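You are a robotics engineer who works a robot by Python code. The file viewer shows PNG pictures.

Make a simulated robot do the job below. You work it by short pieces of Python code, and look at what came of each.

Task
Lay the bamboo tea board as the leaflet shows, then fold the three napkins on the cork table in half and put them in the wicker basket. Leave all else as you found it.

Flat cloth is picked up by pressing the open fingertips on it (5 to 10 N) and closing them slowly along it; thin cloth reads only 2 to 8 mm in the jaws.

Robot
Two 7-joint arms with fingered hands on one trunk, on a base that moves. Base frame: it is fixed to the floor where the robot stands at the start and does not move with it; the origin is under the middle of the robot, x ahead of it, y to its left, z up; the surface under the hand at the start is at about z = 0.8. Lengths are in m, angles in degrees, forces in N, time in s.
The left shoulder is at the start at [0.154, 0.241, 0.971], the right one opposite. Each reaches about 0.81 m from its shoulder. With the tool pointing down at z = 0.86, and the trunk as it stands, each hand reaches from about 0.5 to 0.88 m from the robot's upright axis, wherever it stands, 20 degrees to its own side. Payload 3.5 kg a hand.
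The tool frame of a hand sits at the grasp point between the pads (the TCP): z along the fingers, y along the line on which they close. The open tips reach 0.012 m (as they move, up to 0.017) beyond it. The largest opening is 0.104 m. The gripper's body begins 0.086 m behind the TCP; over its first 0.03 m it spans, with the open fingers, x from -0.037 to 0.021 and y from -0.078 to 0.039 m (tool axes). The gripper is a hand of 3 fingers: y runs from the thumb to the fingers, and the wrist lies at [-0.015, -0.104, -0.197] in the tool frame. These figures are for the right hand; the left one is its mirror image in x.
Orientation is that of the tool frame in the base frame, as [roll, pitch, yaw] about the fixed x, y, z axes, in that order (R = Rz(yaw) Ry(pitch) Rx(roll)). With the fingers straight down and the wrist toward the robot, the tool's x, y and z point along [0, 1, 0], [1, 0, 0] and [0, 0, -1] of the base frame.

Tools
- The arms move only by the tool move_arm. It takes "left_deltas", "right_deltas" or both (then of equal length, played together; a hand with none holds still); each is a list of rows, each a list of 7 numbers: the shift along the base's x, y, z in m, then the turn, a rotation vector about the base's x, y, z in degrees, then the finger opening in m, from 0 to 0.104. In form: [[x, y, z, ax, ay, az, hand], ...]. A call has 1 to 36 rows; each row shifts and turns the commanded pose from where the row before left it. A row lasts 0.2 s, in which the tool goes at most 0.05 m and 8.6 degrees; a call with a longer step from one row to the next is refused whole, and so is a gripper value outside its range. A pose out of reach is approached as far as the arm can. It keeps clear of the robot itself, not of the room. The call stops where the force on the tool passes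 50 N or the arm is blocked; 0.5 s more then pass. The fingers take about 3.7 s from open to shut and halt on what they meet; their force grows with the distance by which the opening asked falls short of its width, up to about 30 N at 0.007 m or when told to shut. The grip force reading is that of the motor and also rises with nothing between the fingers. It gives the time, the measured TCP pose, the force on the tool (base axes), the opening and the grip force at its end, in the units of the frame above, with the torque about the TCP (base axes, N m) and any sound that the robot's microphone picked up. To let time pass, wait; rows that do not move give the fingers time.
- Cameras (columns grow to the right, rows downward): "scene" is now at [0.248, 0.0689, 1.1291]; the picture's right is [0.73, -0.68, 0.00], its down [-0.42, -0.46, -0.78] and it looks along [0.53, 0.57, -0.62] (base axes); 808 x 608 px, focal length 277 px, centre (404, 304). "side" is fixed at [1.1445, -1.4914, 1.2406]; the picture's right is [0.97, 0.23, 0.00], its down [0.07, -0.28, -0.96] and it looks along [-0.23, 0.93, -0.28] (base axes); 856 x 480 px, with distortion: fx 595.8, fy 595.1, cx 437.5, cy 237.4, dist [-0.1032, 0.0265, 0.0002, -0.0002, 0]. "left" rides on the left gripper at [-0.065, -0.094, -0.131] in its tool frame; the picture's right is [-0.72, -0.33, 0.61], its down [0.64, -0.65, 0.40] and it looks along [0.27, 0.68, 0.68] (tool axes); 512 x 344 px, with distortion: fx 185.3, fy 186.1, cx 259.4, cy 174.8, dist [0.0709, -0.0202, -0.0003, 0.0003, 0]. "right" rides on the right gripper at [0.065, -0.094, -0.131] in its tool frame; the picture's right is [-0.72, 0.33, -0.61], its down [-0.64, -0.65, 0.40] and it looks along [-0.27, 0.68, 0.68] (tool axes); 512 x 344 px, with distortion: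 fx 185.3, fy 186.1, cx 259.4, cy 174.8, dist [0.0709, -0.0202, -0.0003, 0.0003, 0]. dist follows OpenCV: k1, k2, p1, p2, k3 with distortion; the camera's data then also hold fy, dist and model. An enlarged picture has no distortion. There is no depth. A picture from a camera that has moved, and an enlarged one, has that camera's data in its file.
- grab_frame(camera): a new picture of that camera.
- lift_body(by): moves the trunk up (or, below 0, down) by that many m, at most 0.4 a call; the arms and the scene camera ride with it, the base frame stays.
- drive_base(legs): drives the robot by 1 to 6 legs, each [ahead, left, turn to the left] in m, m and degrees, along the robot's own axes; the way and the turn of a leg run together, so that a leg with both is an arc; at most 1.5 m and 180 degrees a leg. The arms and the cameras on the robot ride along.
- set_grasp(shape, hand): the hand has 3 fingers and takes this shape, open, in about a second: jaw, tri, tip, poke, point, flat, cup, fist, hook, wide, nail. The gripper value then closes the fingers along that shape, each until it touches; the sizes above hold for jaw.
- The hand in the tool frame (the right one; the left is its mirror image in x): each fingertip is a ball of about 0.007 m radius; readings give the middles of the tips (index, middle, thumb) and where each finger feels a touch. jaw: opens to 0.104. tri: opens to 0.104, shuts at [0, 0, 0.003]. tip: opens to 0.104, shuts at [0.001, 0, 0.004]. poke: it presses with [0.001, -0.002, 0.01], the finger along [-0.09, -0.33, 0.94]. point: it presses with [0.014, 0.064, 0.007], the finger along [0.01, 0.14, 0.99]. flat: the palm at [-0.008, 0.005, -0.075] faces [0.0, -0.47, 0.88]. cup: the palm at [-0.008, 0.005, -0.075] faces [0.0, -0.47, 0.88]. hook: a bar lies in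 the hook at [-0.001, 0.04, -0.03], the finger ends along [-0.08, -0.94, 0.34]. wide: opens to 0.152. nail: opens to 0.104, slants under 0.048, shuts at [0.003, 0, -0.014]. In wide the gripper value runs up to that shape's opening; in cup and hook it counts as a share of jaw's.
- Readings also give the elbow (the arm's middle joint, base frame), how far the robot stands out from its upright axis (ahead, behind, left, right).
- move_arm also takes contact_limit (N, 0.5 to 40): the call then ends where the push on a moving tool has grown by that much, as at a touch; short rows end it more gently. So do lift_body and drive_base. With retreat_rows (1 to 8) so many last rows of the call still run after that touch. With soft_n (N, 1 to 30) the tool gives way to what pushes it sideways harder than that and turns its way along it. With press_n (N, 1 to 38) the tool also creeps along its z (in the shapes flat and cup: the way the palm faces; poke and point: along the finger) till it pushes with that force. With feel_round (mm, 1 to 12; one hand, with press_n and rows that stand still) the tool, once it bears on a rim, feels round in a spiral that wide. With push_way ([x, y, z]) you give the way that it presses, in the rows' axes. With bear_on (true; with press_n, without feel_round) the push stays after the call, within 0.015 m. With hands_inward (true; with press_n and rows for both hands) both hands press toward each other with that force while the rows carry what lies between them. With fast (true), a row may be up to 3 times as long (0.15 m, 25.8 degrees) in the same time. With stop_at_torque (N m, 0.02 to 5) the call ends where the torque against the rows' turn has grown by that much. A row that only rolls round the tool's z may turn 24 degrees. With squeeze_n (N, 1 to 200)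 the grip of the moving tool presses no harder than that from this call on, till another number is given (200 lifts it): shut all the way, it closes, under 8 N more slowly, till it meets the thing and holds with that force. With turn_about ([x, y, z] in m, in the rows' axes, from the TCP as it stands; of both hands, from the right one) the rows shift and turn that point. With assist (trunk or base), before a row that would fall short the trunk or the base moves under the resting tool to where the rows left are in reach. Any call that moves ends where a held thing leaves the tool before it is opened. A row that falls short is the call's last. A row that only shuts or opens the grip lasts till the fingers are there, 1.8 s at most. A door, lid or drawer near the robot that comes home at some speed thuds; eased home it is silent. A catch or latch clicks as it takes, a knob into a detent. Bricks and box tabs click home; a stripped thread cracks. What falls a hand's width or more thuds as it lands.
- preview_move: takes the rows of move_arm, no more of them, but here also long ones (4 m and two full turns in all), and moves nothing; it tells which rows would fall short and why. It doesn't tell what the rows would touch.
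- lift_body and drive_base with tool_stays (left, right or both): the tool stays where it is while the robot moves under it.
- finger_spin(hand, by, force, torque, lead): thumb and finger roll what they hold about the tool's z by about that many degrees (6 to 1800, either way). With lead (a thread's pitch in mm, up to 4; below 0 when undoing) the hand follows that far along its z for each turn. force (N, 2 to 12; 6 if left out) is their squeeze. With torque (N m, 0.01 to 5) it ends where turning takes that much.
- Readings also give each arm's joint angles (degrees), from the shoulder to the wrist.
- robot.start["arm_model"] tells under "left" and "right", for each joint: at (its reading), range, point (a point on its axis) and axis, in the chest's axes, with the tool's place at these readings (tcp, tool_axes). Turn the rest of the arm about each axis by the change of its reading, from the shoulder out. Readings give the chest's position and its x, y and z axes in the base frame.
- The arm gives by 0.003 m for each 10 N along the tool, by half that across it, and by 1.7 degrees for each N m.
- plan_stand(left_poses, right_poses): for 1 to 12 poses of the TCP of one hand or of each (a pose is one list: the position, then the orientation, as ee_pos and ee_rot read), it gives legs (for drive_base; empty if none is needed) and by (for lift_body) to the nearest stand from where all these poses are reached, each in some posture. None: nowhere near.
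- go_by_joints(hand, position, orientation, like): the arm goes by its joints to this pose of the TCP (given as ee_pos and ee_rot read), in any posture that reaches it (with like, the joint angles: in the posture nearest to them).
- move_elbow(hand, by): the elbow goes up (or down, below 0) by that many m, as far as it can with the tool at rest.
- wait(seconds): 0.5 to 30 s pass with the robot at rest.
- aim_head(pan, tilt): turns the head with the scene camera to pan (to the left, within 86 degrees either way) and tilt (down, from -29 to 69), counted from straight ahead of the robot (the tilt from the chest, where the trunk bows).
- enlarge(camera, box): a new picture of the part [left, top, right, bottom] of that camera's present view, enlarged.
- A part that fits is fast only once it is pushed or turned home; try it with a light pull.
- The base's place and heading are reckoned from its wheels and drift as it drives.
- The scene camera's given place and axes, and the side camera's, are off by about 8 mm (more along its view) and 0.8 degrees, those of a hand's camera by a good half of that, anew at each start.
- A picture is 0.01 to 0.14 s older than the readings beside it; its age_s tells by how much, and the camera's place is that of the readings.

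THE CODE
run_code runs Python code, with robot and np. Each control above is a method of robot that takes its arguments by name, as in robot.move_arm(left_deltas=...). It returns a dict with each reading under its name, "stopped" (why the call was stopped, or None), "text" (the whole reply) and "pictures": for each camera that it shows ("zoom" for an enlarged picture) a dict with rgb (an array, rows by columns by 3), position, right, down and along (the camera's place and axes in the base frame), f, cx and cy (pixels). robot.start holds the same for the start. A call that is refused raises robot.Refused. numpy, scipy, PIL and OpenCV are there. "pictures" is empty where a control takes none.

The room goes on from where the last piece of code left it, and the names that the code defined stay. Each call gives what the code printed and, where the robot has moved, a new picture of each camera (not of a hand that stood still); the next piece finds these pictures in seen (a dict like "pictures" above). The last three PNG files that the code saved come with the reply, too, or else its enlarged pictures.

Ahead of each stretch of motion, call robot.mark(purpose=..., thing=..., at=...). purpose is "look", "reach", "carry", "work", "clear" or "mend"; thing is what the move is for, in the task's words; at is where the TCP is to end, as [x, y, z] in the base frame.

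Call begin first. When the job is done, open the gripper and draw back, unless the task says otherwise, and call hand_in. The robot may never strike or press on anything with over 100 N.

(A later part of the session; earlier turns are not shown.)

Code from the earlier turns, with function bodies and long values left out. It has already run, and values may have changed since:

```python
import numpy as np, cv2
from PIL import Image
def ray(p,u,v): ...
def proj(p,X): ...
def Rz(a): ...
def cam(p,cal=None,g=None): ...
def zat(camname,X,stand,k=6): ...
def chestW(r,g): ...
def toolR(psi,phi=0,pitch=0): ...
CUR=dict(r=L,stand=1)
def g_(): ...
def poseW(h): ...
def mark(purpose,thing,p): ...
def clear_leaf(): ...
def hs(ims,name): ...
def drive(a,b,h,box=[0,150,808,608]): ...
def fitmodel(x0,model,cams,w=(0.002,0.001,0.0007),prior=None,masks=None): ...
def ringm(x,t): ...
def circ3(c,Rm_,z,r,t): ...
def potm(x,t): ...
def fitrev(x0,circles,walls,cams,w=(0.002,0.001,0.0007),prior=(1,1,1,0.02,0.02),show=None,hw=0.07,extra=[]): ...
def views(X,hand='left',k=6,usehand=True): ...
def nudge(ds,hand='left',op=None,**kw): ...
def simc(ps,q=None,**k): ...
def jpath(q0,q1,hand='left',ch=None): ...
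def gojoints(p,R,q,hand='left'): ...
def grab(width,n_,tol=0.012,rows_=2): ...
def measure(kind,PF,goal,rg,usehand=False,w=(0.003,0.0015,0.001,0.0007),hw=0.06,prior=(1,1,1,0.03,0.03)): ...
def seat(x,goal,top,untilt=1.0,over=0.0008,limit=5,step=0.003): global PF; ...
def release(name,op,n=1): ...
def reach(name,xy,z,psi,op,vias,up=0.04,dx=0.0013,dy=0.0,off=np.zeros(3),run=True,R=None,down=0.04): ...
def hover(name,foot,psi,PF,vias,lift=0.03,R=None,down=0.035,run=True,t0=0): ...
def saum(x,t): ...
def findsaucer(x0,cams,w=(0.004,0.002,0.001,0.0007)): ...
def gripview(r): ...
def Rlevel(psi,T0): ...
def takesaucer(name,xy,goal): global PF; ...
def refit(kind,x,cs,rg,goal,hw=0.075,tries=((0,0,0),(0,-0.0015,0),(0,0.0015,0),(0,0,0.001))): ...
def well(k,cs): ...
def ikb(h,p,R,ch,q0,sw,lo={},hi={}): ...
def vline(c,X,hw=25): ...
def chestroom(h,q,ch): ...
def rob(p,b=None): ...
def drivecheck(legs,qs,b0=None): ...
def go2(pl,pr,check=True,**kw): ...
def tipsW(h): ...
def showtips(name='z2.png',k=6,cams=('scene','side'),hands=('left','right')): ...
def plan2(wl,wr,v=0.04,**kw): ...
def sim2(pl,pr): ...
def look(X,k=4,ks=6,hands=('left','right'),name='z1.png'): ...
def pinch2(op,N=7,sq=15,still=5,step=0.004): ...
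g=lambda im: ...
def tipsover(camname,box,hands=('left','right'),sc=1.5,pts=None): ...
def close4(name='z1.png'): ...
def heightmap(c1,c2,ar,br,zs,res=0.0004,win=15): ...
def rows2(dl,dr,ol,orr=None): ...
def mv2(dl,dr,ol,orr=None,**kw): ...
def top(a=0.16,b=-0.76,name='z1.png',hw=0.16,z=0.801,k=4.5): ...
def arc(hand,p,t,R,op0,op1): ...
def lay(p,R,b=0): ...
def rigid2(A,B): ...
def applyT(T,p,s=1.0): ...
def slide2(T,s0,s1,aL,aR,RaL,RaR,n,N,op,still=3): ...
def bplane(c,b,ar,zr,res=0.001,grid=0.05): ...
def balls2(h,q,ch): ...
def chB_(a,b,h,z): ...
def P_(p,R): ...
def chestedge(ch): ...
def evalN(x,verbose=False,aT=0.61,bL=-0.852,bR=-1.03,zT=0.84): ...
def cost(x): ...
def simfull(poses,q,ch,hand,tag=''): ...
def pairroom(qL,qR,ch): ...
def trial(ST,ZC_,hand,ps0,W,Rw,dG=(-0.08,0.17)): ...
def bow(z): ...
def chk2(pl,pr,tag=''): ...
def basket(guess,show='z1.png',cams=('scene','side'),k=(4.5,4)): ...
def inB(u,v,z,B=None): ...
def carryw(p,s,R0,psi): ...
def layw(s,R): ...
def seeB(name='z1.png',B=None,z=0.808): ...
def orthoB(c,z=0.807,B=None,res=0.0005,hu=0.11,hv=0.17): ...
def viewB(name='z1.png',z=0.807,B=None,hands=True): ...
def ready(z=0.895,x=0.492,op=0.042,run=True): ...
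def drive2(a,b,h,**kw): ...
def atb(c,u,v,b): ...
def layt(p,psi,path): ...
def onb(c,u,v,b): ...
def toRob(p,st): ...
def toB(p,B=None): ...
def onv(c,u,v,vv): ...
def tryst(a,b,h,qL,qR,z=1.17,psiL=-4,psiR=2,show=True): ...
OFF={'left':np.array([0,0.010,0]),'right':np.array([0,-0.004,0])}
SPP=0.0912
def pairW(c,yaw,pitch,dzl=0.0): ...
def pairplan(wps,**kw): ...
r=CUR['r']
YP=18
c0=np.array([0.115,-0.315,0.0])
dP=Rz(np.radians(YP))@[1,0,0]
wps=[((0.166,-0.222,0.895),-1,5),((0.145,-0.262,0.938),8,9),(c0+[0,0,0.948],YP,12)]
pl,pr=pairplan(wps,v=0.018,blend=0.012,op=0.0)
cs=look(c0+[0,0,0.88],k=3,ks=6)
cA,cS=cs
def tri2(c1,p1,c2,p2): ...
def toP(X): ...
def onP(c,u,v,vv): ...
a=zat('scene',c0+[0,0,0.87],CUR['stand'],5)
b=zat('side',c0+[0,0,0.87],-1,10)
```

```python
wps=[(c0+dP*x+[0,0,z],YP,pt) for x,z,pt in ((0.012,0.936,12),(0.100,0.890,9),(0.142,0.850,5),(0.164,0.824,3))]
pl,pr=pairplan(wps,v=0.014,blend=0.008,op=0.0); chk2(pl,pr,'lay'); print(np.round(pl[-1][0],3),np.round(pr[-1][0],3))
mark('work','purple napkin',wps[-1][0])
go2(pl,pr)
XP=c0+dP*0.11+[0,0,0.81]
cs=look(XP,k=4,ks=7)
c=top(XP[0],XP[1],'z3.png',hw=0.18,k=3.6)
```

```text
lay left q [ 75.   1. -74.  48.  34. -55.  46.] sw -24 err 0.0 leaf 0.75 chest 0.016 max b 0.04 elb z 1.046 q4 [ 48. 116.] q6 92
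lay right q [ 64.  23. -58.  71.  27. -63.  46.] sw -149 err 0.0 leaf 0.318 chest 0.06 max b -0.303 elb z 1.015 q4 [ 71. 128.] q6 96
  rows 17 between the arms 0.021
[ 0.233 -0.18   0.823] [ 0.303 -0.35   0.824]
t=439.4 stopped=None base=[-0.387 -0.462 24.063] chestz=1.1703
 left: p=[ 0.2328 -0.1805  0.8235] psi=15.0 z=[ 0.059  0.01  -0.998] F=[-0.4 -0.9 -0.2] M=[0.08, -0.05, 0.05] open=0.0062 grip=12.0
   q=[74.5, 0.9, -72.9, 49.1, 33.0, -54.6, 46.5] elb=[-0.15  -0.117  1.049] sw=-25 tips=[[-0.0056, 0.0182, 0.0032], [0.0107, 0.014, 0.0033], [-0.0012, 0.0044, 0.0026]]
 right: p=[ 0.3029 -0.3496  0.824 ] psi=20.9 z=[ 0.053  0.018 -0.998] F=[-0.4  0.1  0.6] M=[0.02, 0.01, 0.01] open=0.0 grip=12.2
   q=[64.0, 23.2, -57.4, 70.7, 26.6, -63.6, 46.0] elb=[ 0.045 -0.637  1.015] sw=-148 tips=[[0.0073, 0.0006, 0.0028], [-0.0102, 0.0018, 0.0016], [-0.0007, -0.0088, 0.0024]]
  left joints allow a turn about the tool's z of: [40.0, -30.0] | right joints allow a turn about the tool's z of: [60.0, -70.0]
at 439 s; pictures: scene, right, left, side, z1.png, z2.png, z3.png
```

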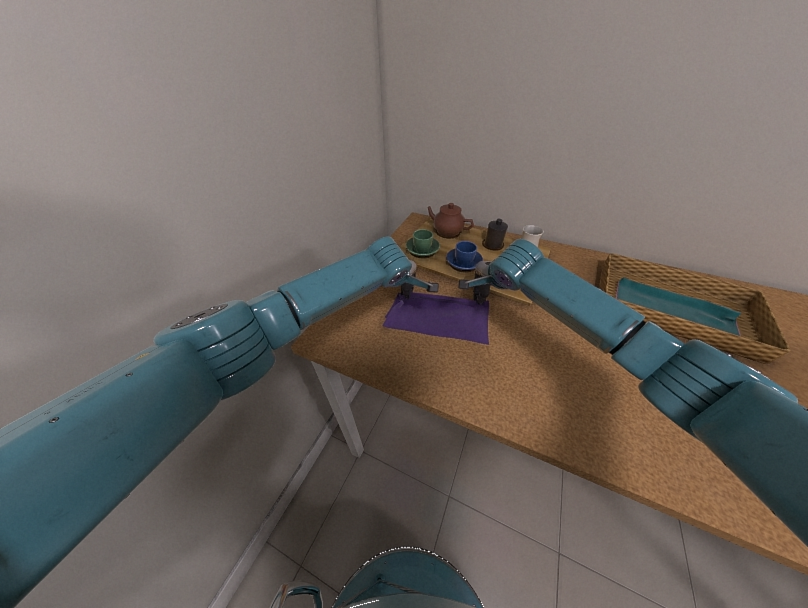

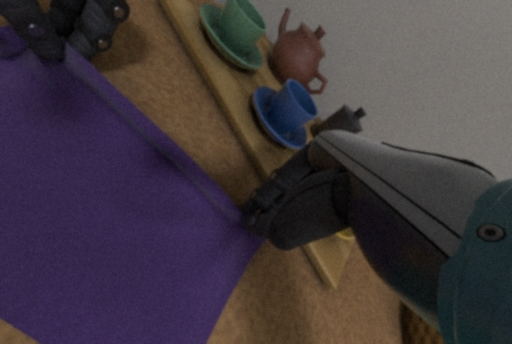

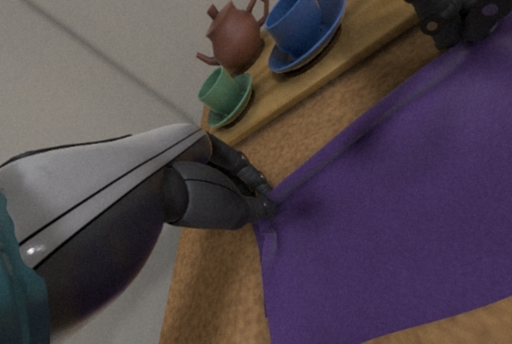

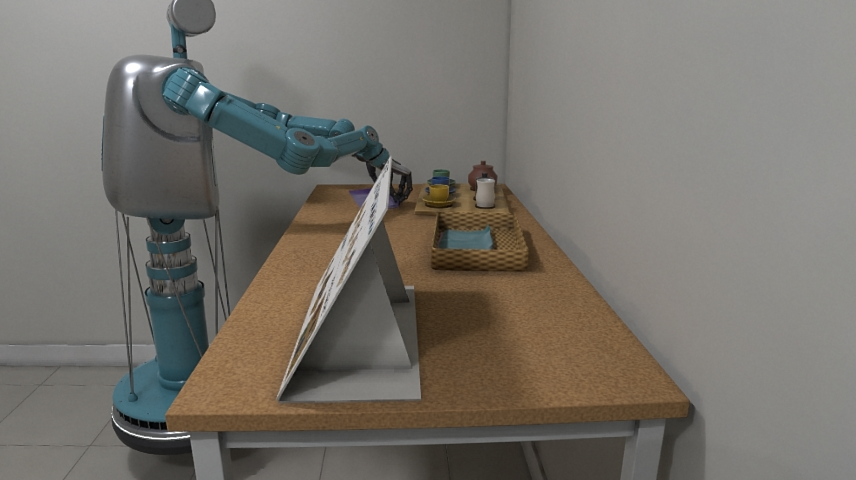

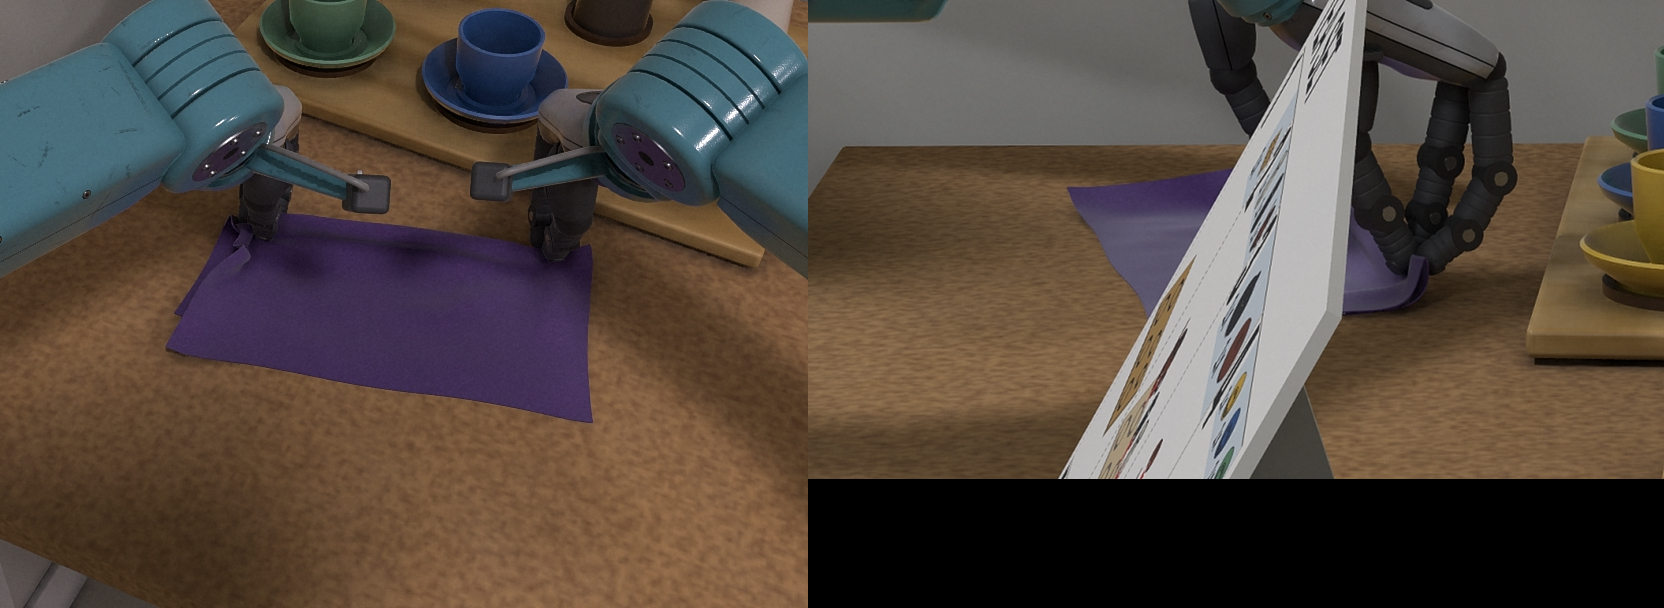

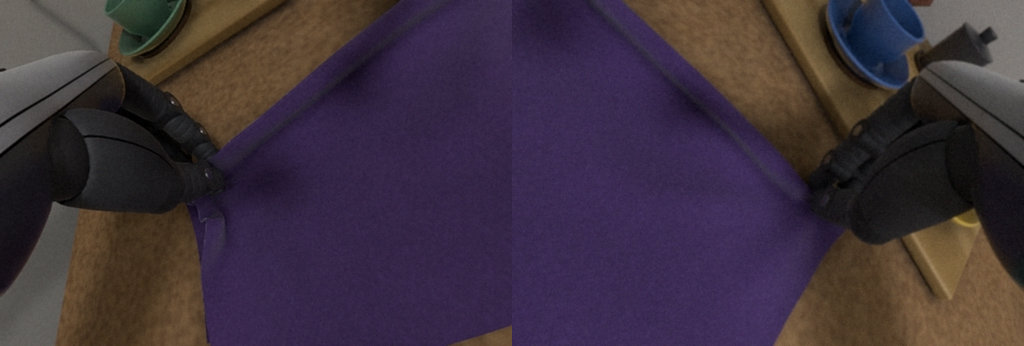

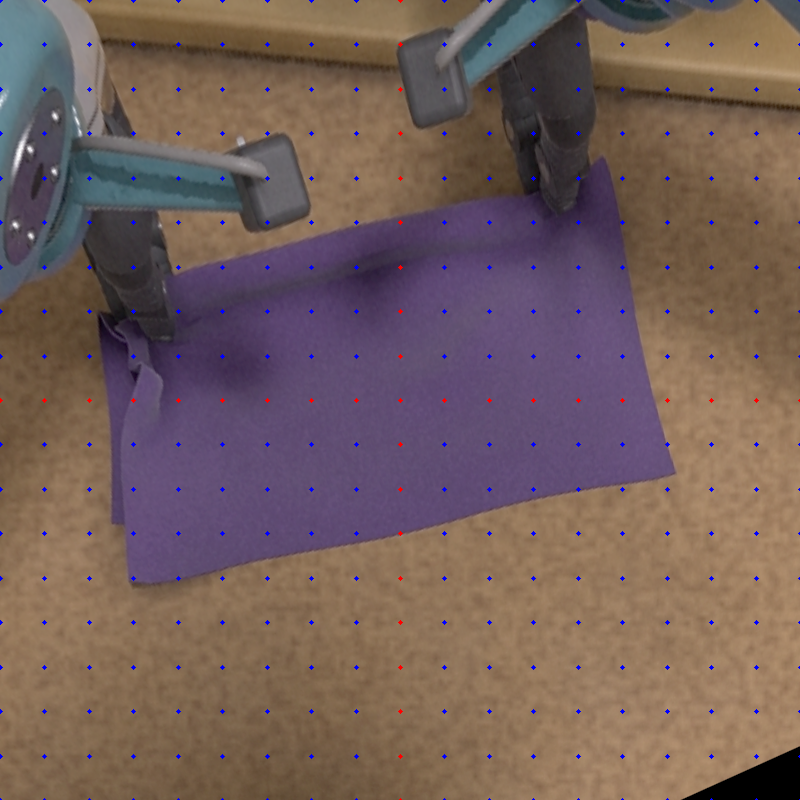

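```python
pL,RL=poseW('left'); pR,RR_=poseW('right')
mark('clear','purple napkin',(pL+pR)/2+[0,0,0.032])
D=[np.array([0,0,z])+dP*x for x,z in ((0,-0.002),(0,0),(0,0),(0,0.002),(0,0.005),(0,0.008),(0,0.010),(0,0.009))]
DL=[d+dP*0.001 for d in D]
O=[0.010,0.016,0.022,0.028,0.03,0.03,0.03,0.03]
mv2(DL,D,O)
def topP(name='z3.png',x=0.11,hw=0.16,k=4.2,z=0.803):
    X=c0+dP*x+[0,0,0.8]; c=cam(zat('scene',X,CUR['stand'],k=k)); B=np.array([X[0],X[1],YP]); im=orthoB(c,z,B); Image.fromarray(cv2.resize(im,None,fx=1.6,fy=1.6,interpolation=cv2.INTER_CUBIC)).save(name); return c
cs=look(XP,k=5,ks=7)
c=topP()
```

```text
t=441.5 stopped=None base=[-0.387 -0.462 24.063] chestz=1.1705
 left: p=[ 0.2413 -0.1781  0.8552] psi=15.3 z=[ 0.053  0.013 -0.999] F=[ 0.2  0.2 -1.4] M=[-0.02, -0.09, -0.01] open=0.03 grip=0.1
   q=[77.6, 0.0, -71.1, 48.2, 35.1, -57.6, 44.0] elb=[-0.143 -0.119  1.066] sw=-26 tips=[[-0.006, 0.0218, 0.0041], [0.0112, 0.0214, 0.004], [0.0001, -0.0221, 0.0033]]
 right: p=[ 0.303  -0.3497  0.856 ] psi=20.9 z=[ 0.054  0.019 -0.998] F=[-0.9  0.2 -0.5] M=[0.02, -0.14, -0.05] open=0.0297 grip=0.0
   q=[66.8, 24.6, -57.6, 74.1, 28.9, -67.6, 46.2] elb=[ 0.052 -0.642  1.028] sw=-149 tips=[[0.0055, 0.0224, 0.0037], [-0.0111, 0.0216, 0.004], [0.0003, -0.0231, 0.003]]
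  left joints allow a turn about the tool's z of: [40.0, -30.0] | right joints allow a turn about the tool's z of: [70.0, -70.0]
[]
at 442 s; pictures: scene, right, left, side, z1.png, z2.png, z3.png
```

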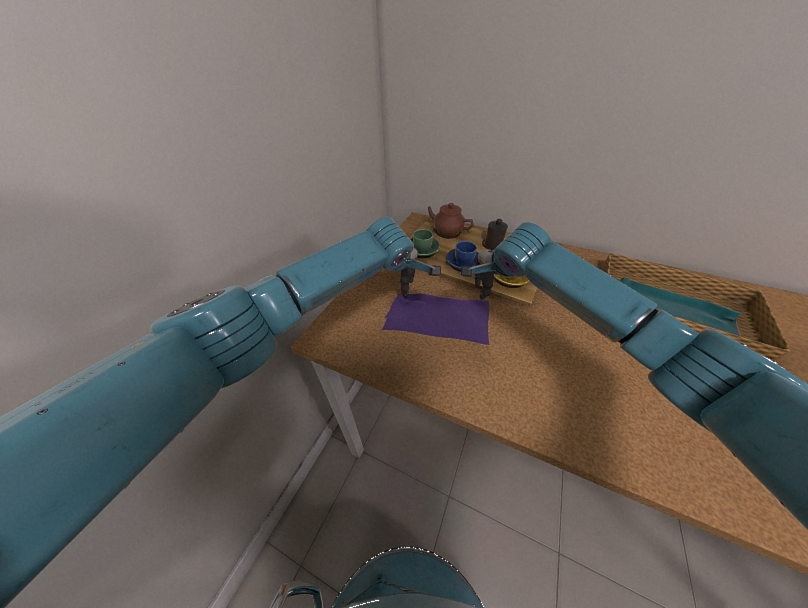

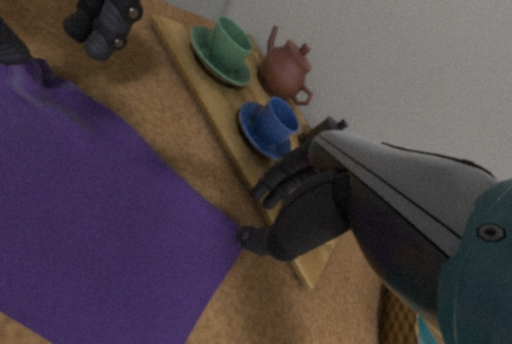

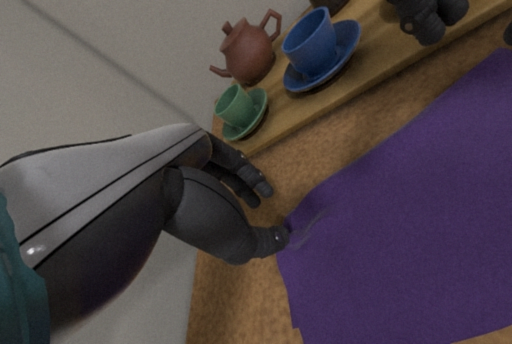

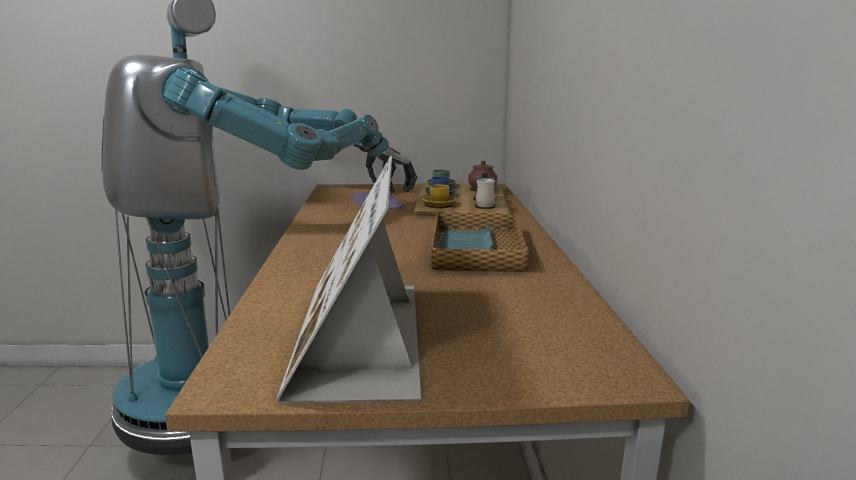

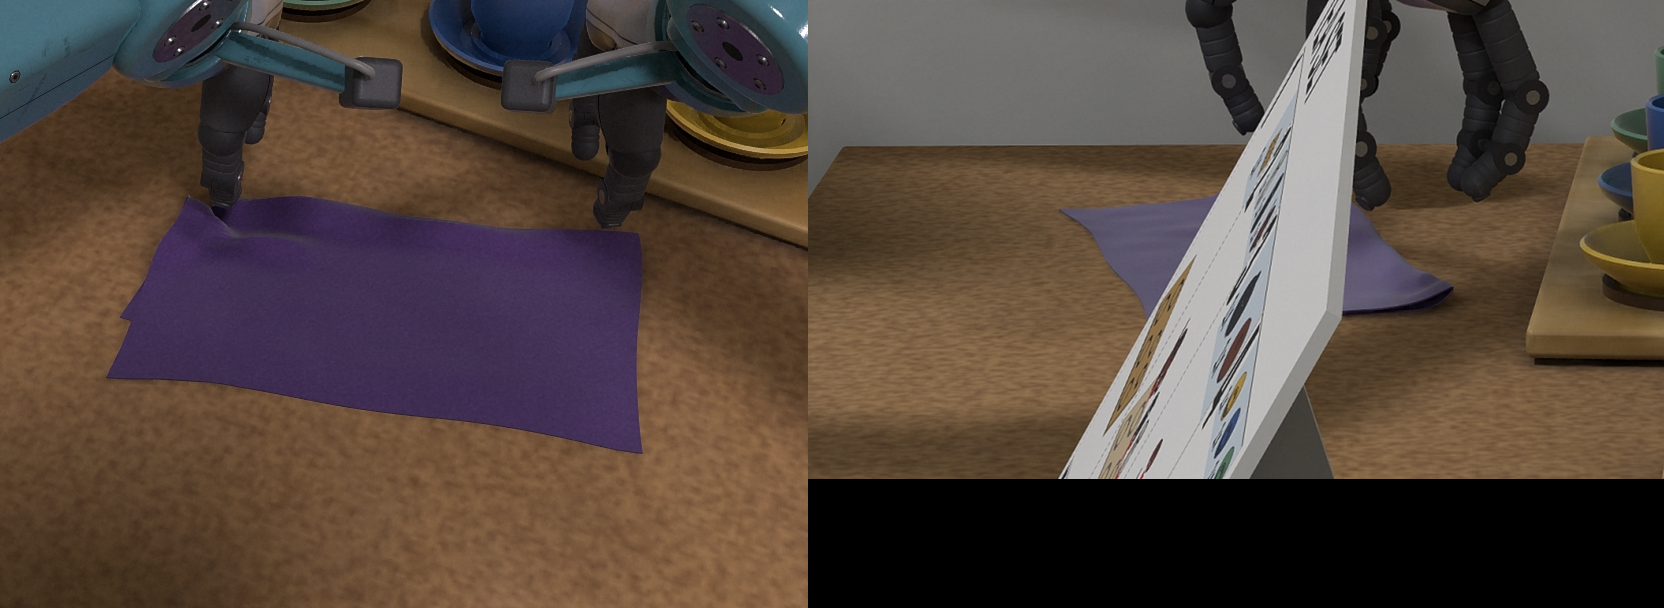

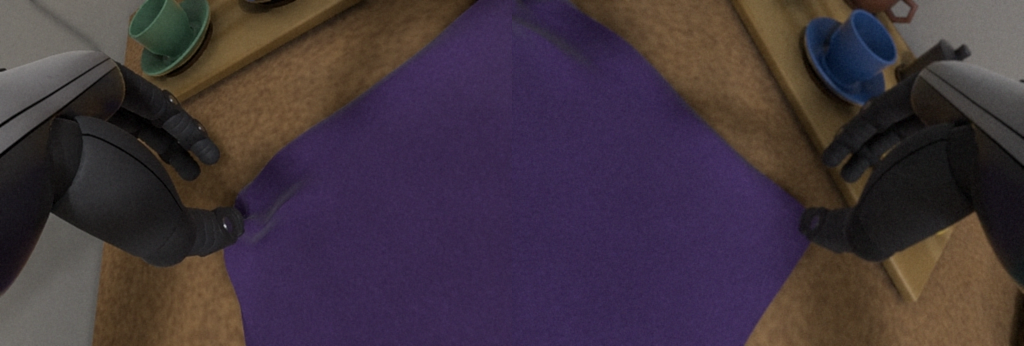

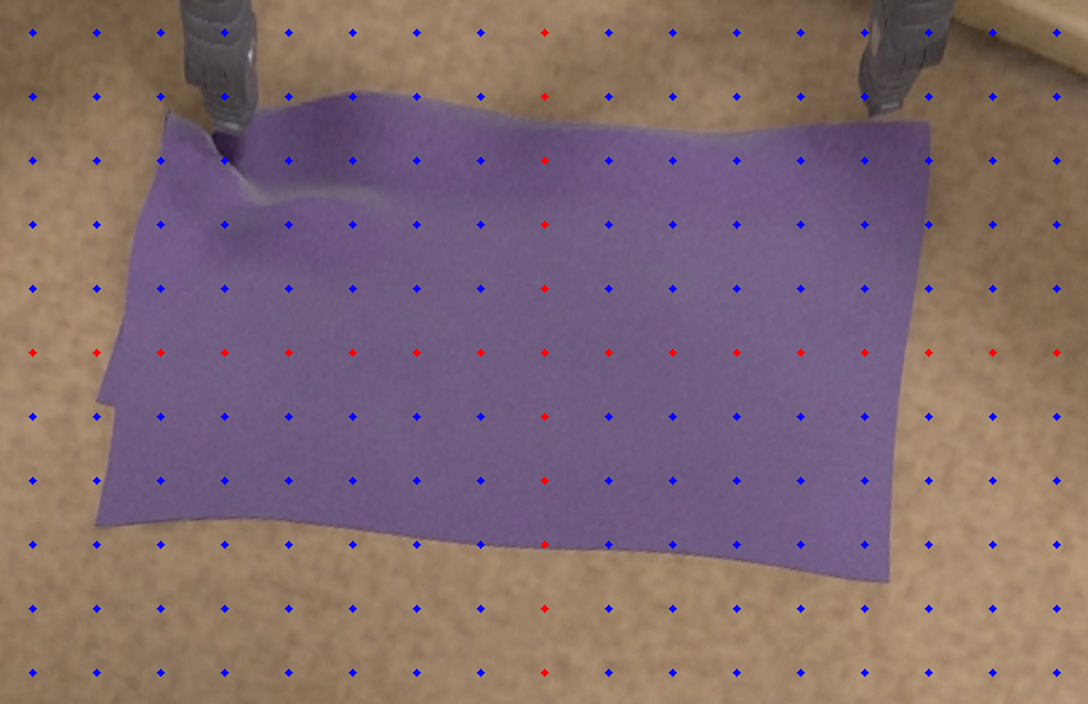

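```python
def inP(x,v,z): return c0+dP*(0.11+x)+Rz(np.radians(YP))@[0,v,0]+[0,0,z]
def toPP(X): q=toP(np.array(X,float)); q[0]-=0.11; return q
X=inP(0.055,0.09,0.81)
a=zat('scene',X,CUR['stand'],12); b=zat('right',X,CUR['stand'],5); l=zat('left',X,CUR['stand'],4)
hs([g(a['rgb']),g(cv2.resize(b['rgb'],None,fx=1.6,fy=1.6,interpolation=cv2.INTER_CUBIC))],'z1.png')
Image.fromarray(g(cv2.resize(l['rgb'],None,fx=2,fy=2,interpolation=cv2.INTER_CUBIC))).save('z2.png')
cS=cs[1]
for nm,(u,v),vv in (('R nose',(1452-808,290),-0.116),('R bottom',(1428-808,308),-0.116)):
    q=onP(cS,u,v,vv); q[0]-=0.11; print(nm,np.round(q,4))
print(np.round(toPP(cs[0]['position']),3),np.round(toPP(poseW('left')[0]),3),np.round(toPP(poseW('right')[0]),3))
```

```text
R nose [ 0.0642 -0.116   0.8087]
R bottom [ 0.053  -0.116   0.8014]
[-0.463  0.038  1.311] [0.052 0.091 0.855] [ 0.058 -0.091  0.856]
at 442 s; pictures: z1.png, z2.png
```

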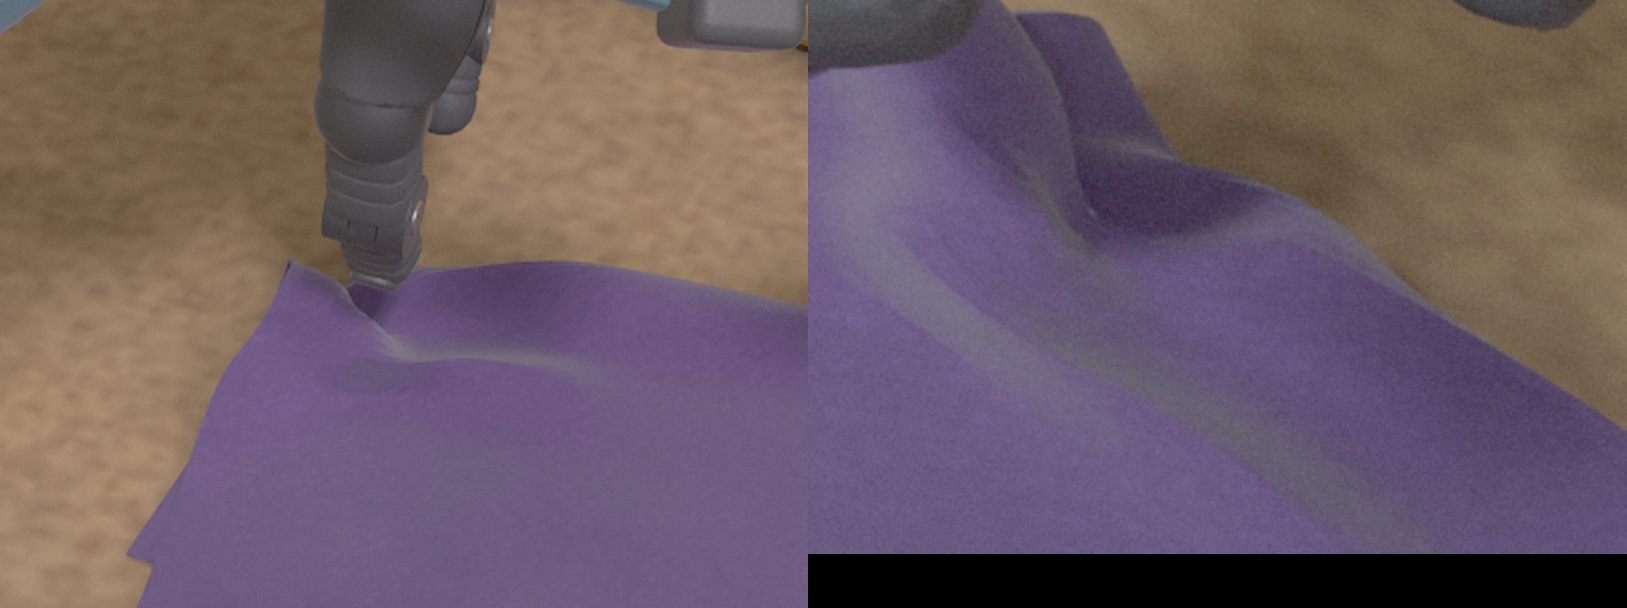

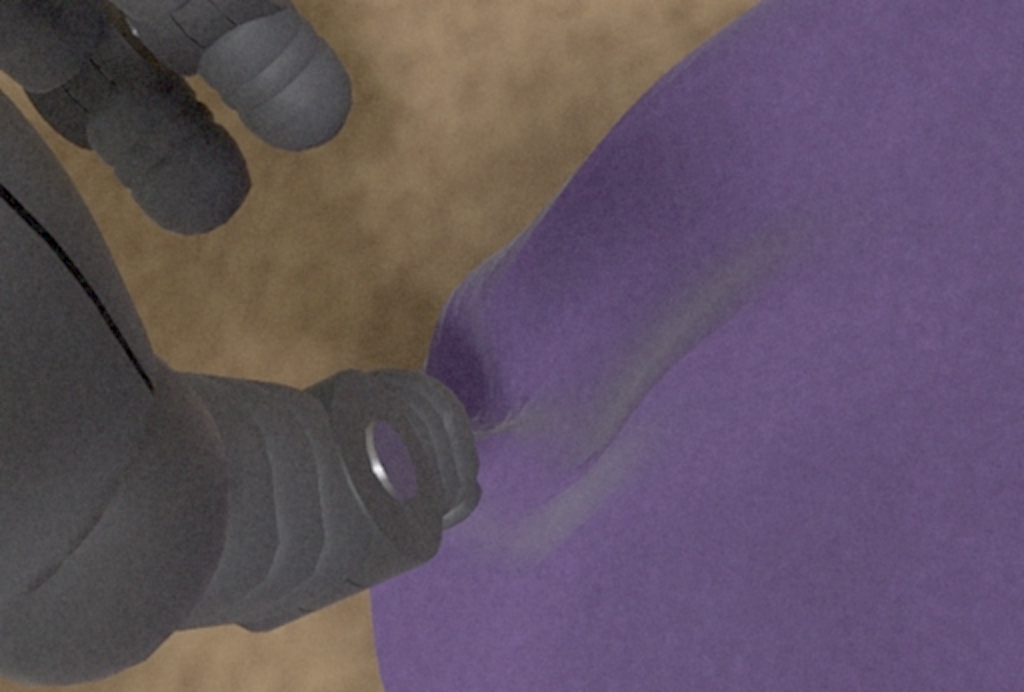

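```python
X=inP(0.05,0.105,0.815)
a=zat('scene',X,CUR['stand'],14); b=zat('right',X,CUR['stand'],3.6)
cA=cam(a); cB=cam(b)
def marks(c,sc,pts):
    im=cv2.resize(g(c['rgb']),None,fx=sc,fy=sc,interpolation=cv2.INTER_CUBIC)
    for i,p in enumerate(pts):
        u,v=proj(c,p)[0]*sc; cv2.circle(im,(int(u),int(v)),3,(255,255,0),-1); cv2.putText(im,str(i),(int(u)+4,int(v)),0,0.5,(255,255,0),1)
    return im
pts=[inP(0.07,0.12,0.803),inP(0.07,0.08,0.803),inP(0.03,0.12,0.803),inP(0.03,0.08,0.803),inP(0.05,0.11,0.825)]
hs([marks(cA,1,pts),marks(cB,1.75,pts)],'z1.png')
print(np.round(toPP(cB['position']),3))
```

```text
[-0.045 -0.03   0.983]
at 442 s; pictures: z1.png
```

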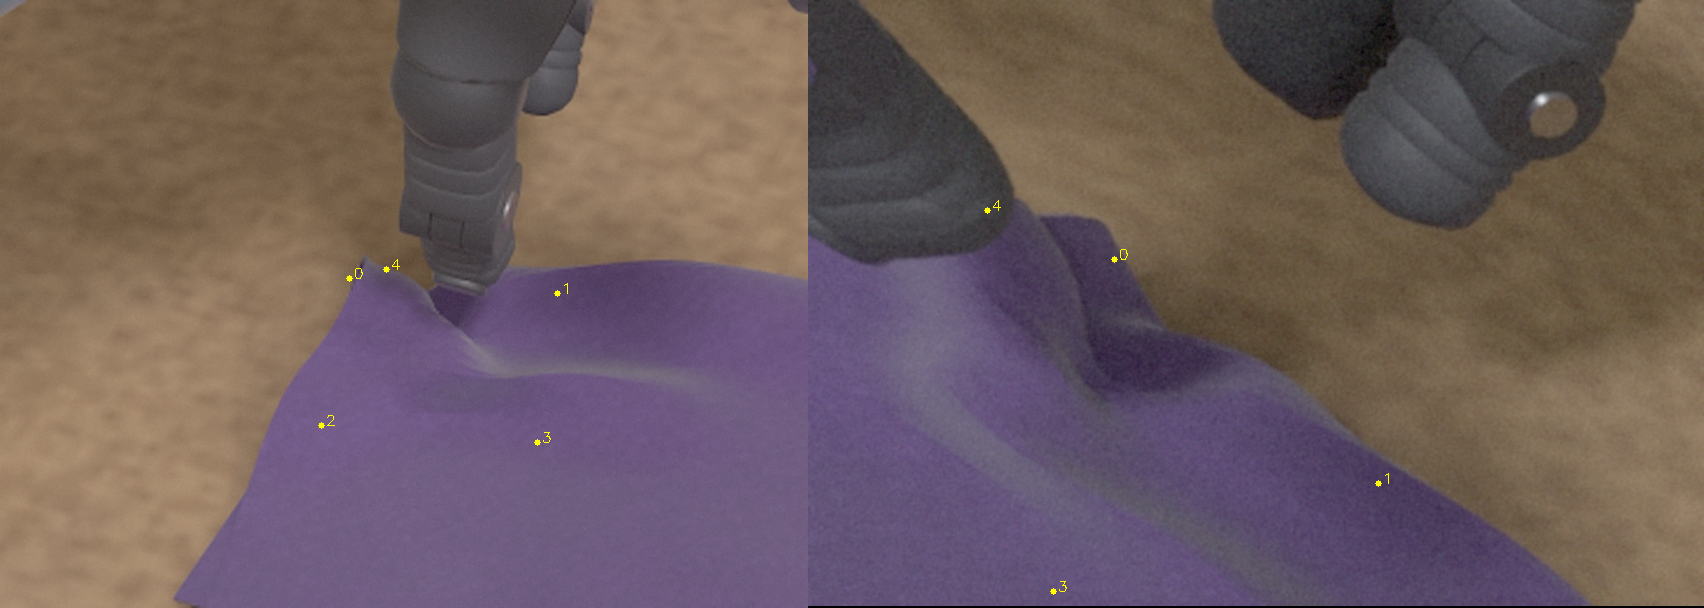

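```python
aL=inP(0.007,0.092,0.8185); aR=inP(-0.002,-0.088,0.8185)
RaL=toolR(YP-3,0,2); RaR=toolR(YP+3,0,2)
pl,pr=plan2([(aL+dP*0.008+[0,0,0.028],RaL,0.02),(aL,RaL,0.02)],[(aR+dP*0.010+[0,0,0.028],RaR,0.02),(aR,RaR,0.02)],v=[0.02,0.012],blend=0.01)
chk2(pl,pr)
mark('reach','purple napkin',(aL+aR)/2)
go2(pl,pr)
mark('work','purple napkin',(aL+aR)/2+dP*0.02)
n=6
DL=[0*dP]*3+[dP*0.025/n]*n; DR=[0*dP]*3+[dP*0.017/n]*n
mv2(DL,DR,0.02,press_n=4)
cs=look(XP,k=5,ks=7)
c=topP()
```

```text
left q [ 71.   7. -74.  64.  30. -62.  52.] sw -25 err 0.0 leaf 0.755 chest 0.018 max b -0.028 elb z 1.034 q4 [50. 64.] q6 64
 right q [ 59.  30. -59.  88.  24. -71.  54.] sw -150 err 0.0 leaf 0.359 chest 0.065 max b -0.304 elb z 1.001 q4 [76. 88.] q6 73
  rows 7 between the arms 0.017
t=443.4 stopped=None base=[-0.387 -0.462 24.063] chestz=1.1692
 left: p=[ 0.1981 -0.1909  0.8187] psi=15.0 z=[ 0.035  0.009 -0.999] F=[-0.6 -0.4  0.1] M=[0.04, -0.06, 0.03] open=0.019 grip=0.0
   q=[72.4, 7.1, -75.2, 64.1, 31.0, -61.6, 53.3] elb=[-0.167 -0.089  1.036] sw=-23 tips=[[-0.0068, 0.0172, 0.0042], [0.0107, 0.0167, 0.0046], [-0.0004, -0.0178, 0.0033]]
 right: p=[ 0.2447 -0.3652  0.8183] psi=21.3 z=[ 0.032  0.009 -0.999] F=[-0.2  0.4  0. ] M=[-0.04, -0.03, -0.01] open=0.0202 grip=0.0
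   q=[58.4, 29.4, -58.4, 88.4, 24.3, -71.6, 53.4] elb=[ 0.035 -0.675  0.998] sw=-150 tips=[[0.0055, 0.0169, 0.0044], [-0.011, 0.0179, 0.0044], [0.0003, -0.0175, 0.0032]]
  left joints allow a turn about the tool's z of: [60.0, -50.0] | right joints allow a turn about the tool's z of: [90.0, -100.0]
t=445.8 stopped=None base=[-0.387 -0.462 24.063] chestz=1.1692
 left: p=[ 0.2215 -0.1842  0.8134] psi=15.0 z=[ 0.034  0.007 -0.999] F=[-1.8 -1.3  3.8] M=[0.08, 0.06, 0.09] open=0.0176 grip=0.0
   q=[73.7, 2.0, -74.1, 51.6, 33.3, -56.1, 47.8] elb=[-0.153 -0.112  1.043] sw=-24 tips=[[-0.0068, 0.0172, 0.0042], [0.0107, 0.0167, 0.0046], [-0.0004, -0.0178, 0.0033]]
 right: p=[ 0.2608 -0.3595  0.8138] psi=21.2 z=[ 0.032  0.01  -0.999] F=[-0.9  0.   1.9] M=[-0.06, 0.02, -0.01] open=0.0188 grip=0.2
   q=[59.7, 27.2, -58.2, 82.5, 24.9, -68.9, 51.1] elb=[ 0.037 -0.663  1.   ] sw=-149 tips=[[0.0055, 0.0169, 0.0044], [-0.011, 0.0179, 0.0044], [0.0003, -0.0171, 0.0028]]
  left joints allow a turn about the tool's z of: [40.0, -40.0] | right joints allow a turn about the tool's z of: [80.0, -90.0]
[]
at 446 s; pictures: scene, right, left, side, z1.png, z2.png, z3.png
```

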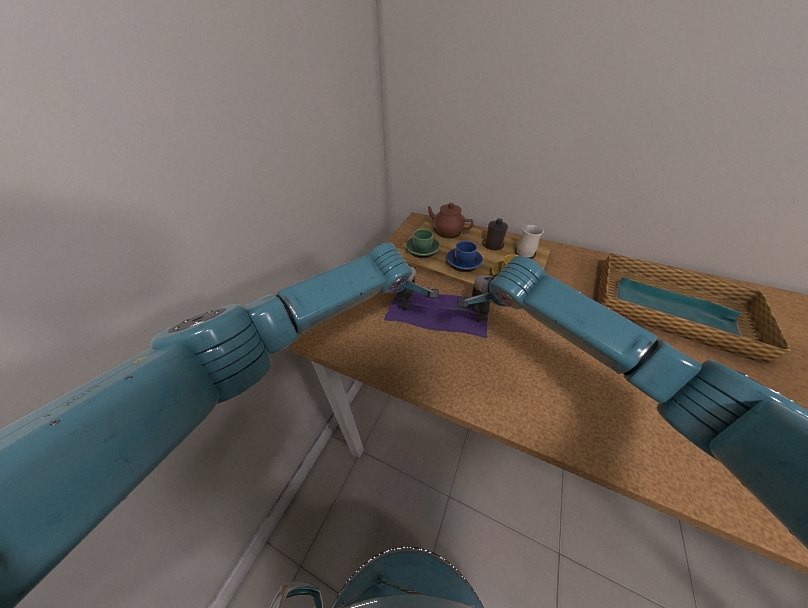

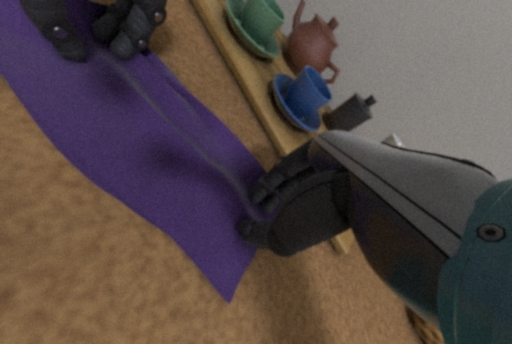

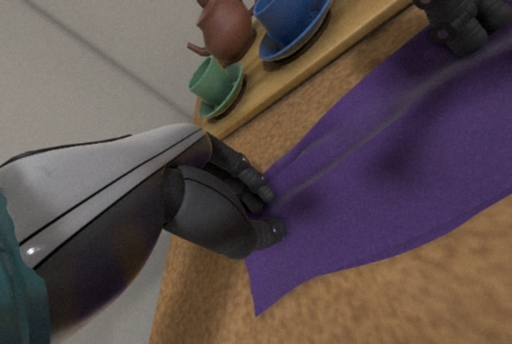

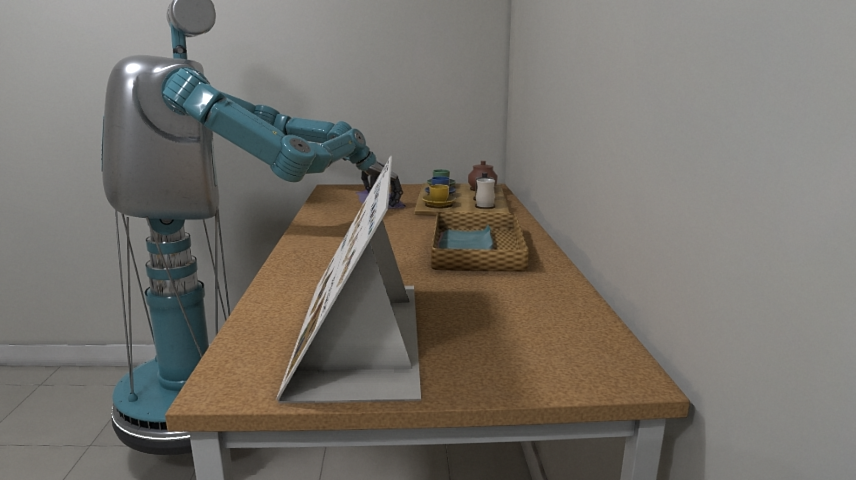

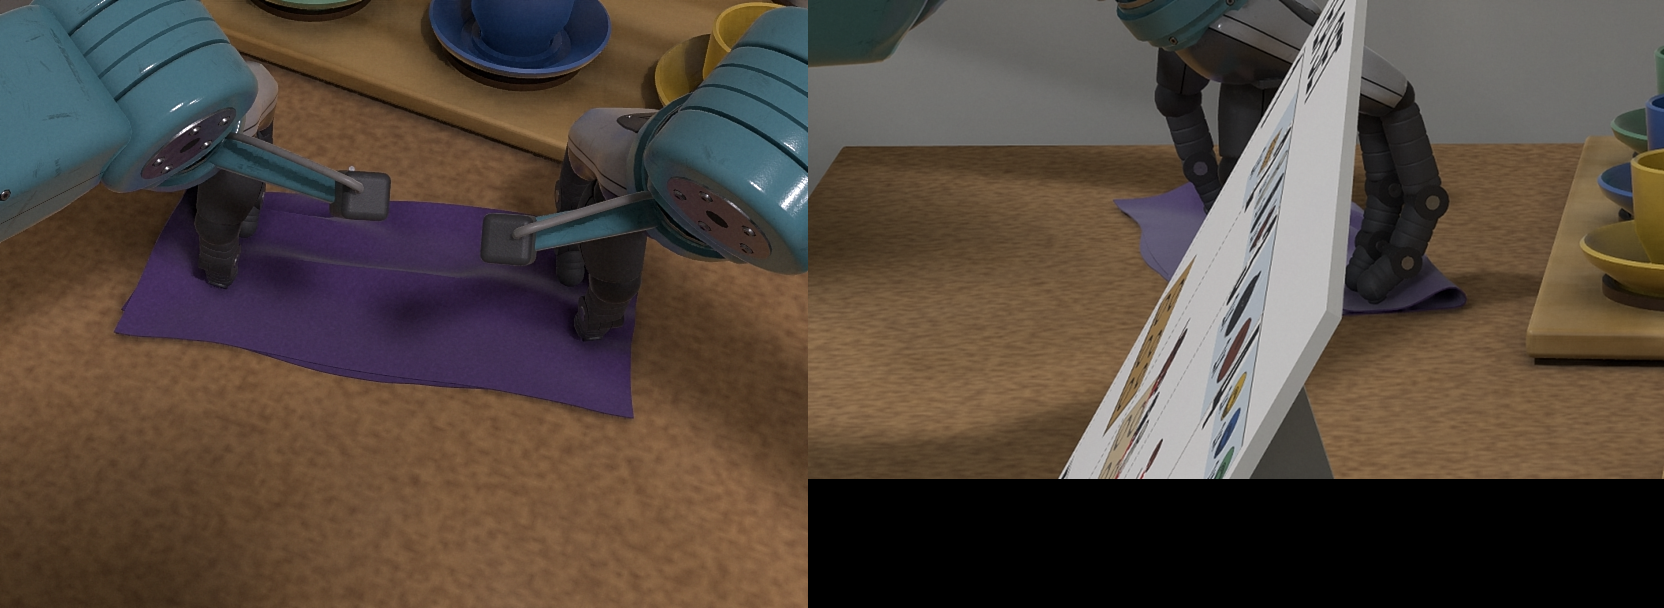

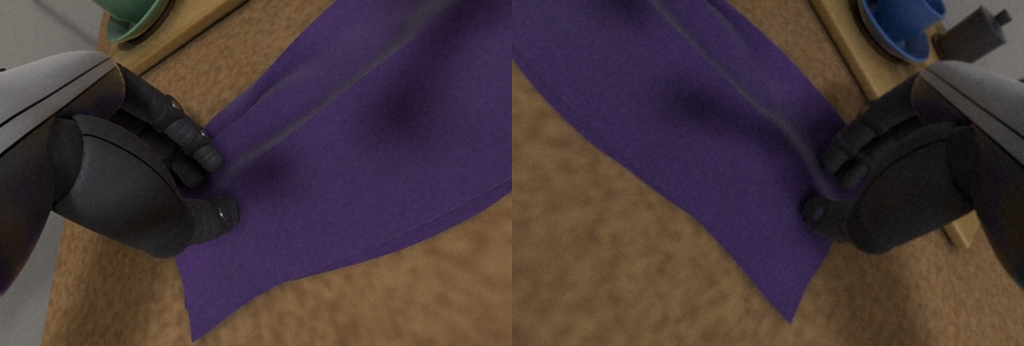

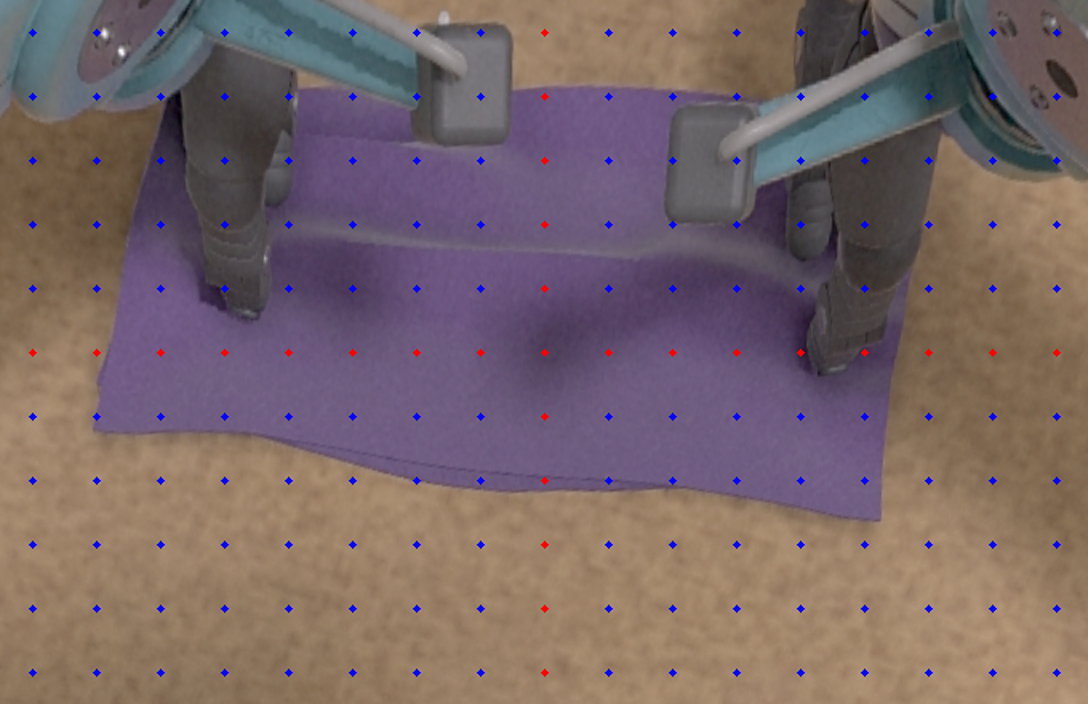

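```python
pL,RL=poseW('left'); pR,RR_=poseW('right')
hL=inP(0.060,0.092,0.860); hR=inP(0.056,-0.089,0.860)
pl,pr=plan2([(pL+[0,0,0.012],RL,0.02),(pL+dP*0.006+[0,0,0.038],RL,0.022),(hL,toolR(YP-3,0,0),0.03)],[(pR+[0,0,0.012],RR_,0.02),(pR+dP*0.008+[0,0,0.038],RR_,0.022),(hR,toolR(YP+3,0,0),0.03)],v=[0.008,0.014,0.018],blend=0.008)
chk2(pl,pr)
mark('reach','purple napkin',(hL+hR)/2)
go2(pl,pr)
cs=look(XP,k=5,ks=7)
c=topP()
```

```text
left q [ 81.  -4. -70.  38.  41. -57.  37.] sw -25 err 0.0 leaf 0.761 chest 0.009 max b -0.045 elb z 1.044 q4 [38. 54.] q6 60
 right q [ 68.  23. -56.  71.  32. -70.  43.] sw -148 err 0.0 leaf 0.369 chest 0.061 max b -0.299 elb z 1.001 q4 [71. 84.] q6 72
  rows 7 between the arms 0.017
t=448.0 stopped=None base=[-0.387 -0.462 24.063] chestz=1.1704
 left: p=[ 0.2482 -0.1748  0.857 ] psi=15.1 z=[-0.     0.002 -1.   ] F=[-0.3 -0.3 -0.2] M=[0.05, -0.05, 0.03] open=0.0277 grip=0.1
   q=[82.0, -4.2, -75.4, 37.1, 45.0, -54.9, 38.7] elb=[-0.13  -0.138  1.086] sw=-20 tips=[[-0.0063, 0.0221, 0.004], [0.011, 0.022, 0.0038], [0.0001, -0.0226, 0.0028]]
 right: p=[ 0.3004 -0.3486  0.8581] psi=21.3 z=[-0.003 -0.001 -1.   ] F=[-0.5 -0.1 -0.2] M=[0.04, -0.08, -0.01] open=0.0302 grip=0.1
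   q=[67.7, 22.8, -55.7, 71.2, 31.7, -70.1, 42.5] elb=[ 0.054 -0.632  1.032] sw=-147 tips=[[0.0062, 0.022, 0.0042], [-0.0111, 0.0211, 0.003], [0.0001, -0.0221, 0.004]]
  left joints allow a turn about the tool's z of: [20.0, -20.0] | right joints allow a turn about the tool's z of: [60.0, -70.0]
at 448 s; pictures: scene, right, left, side, z1.png, z2.png, z3.png
```

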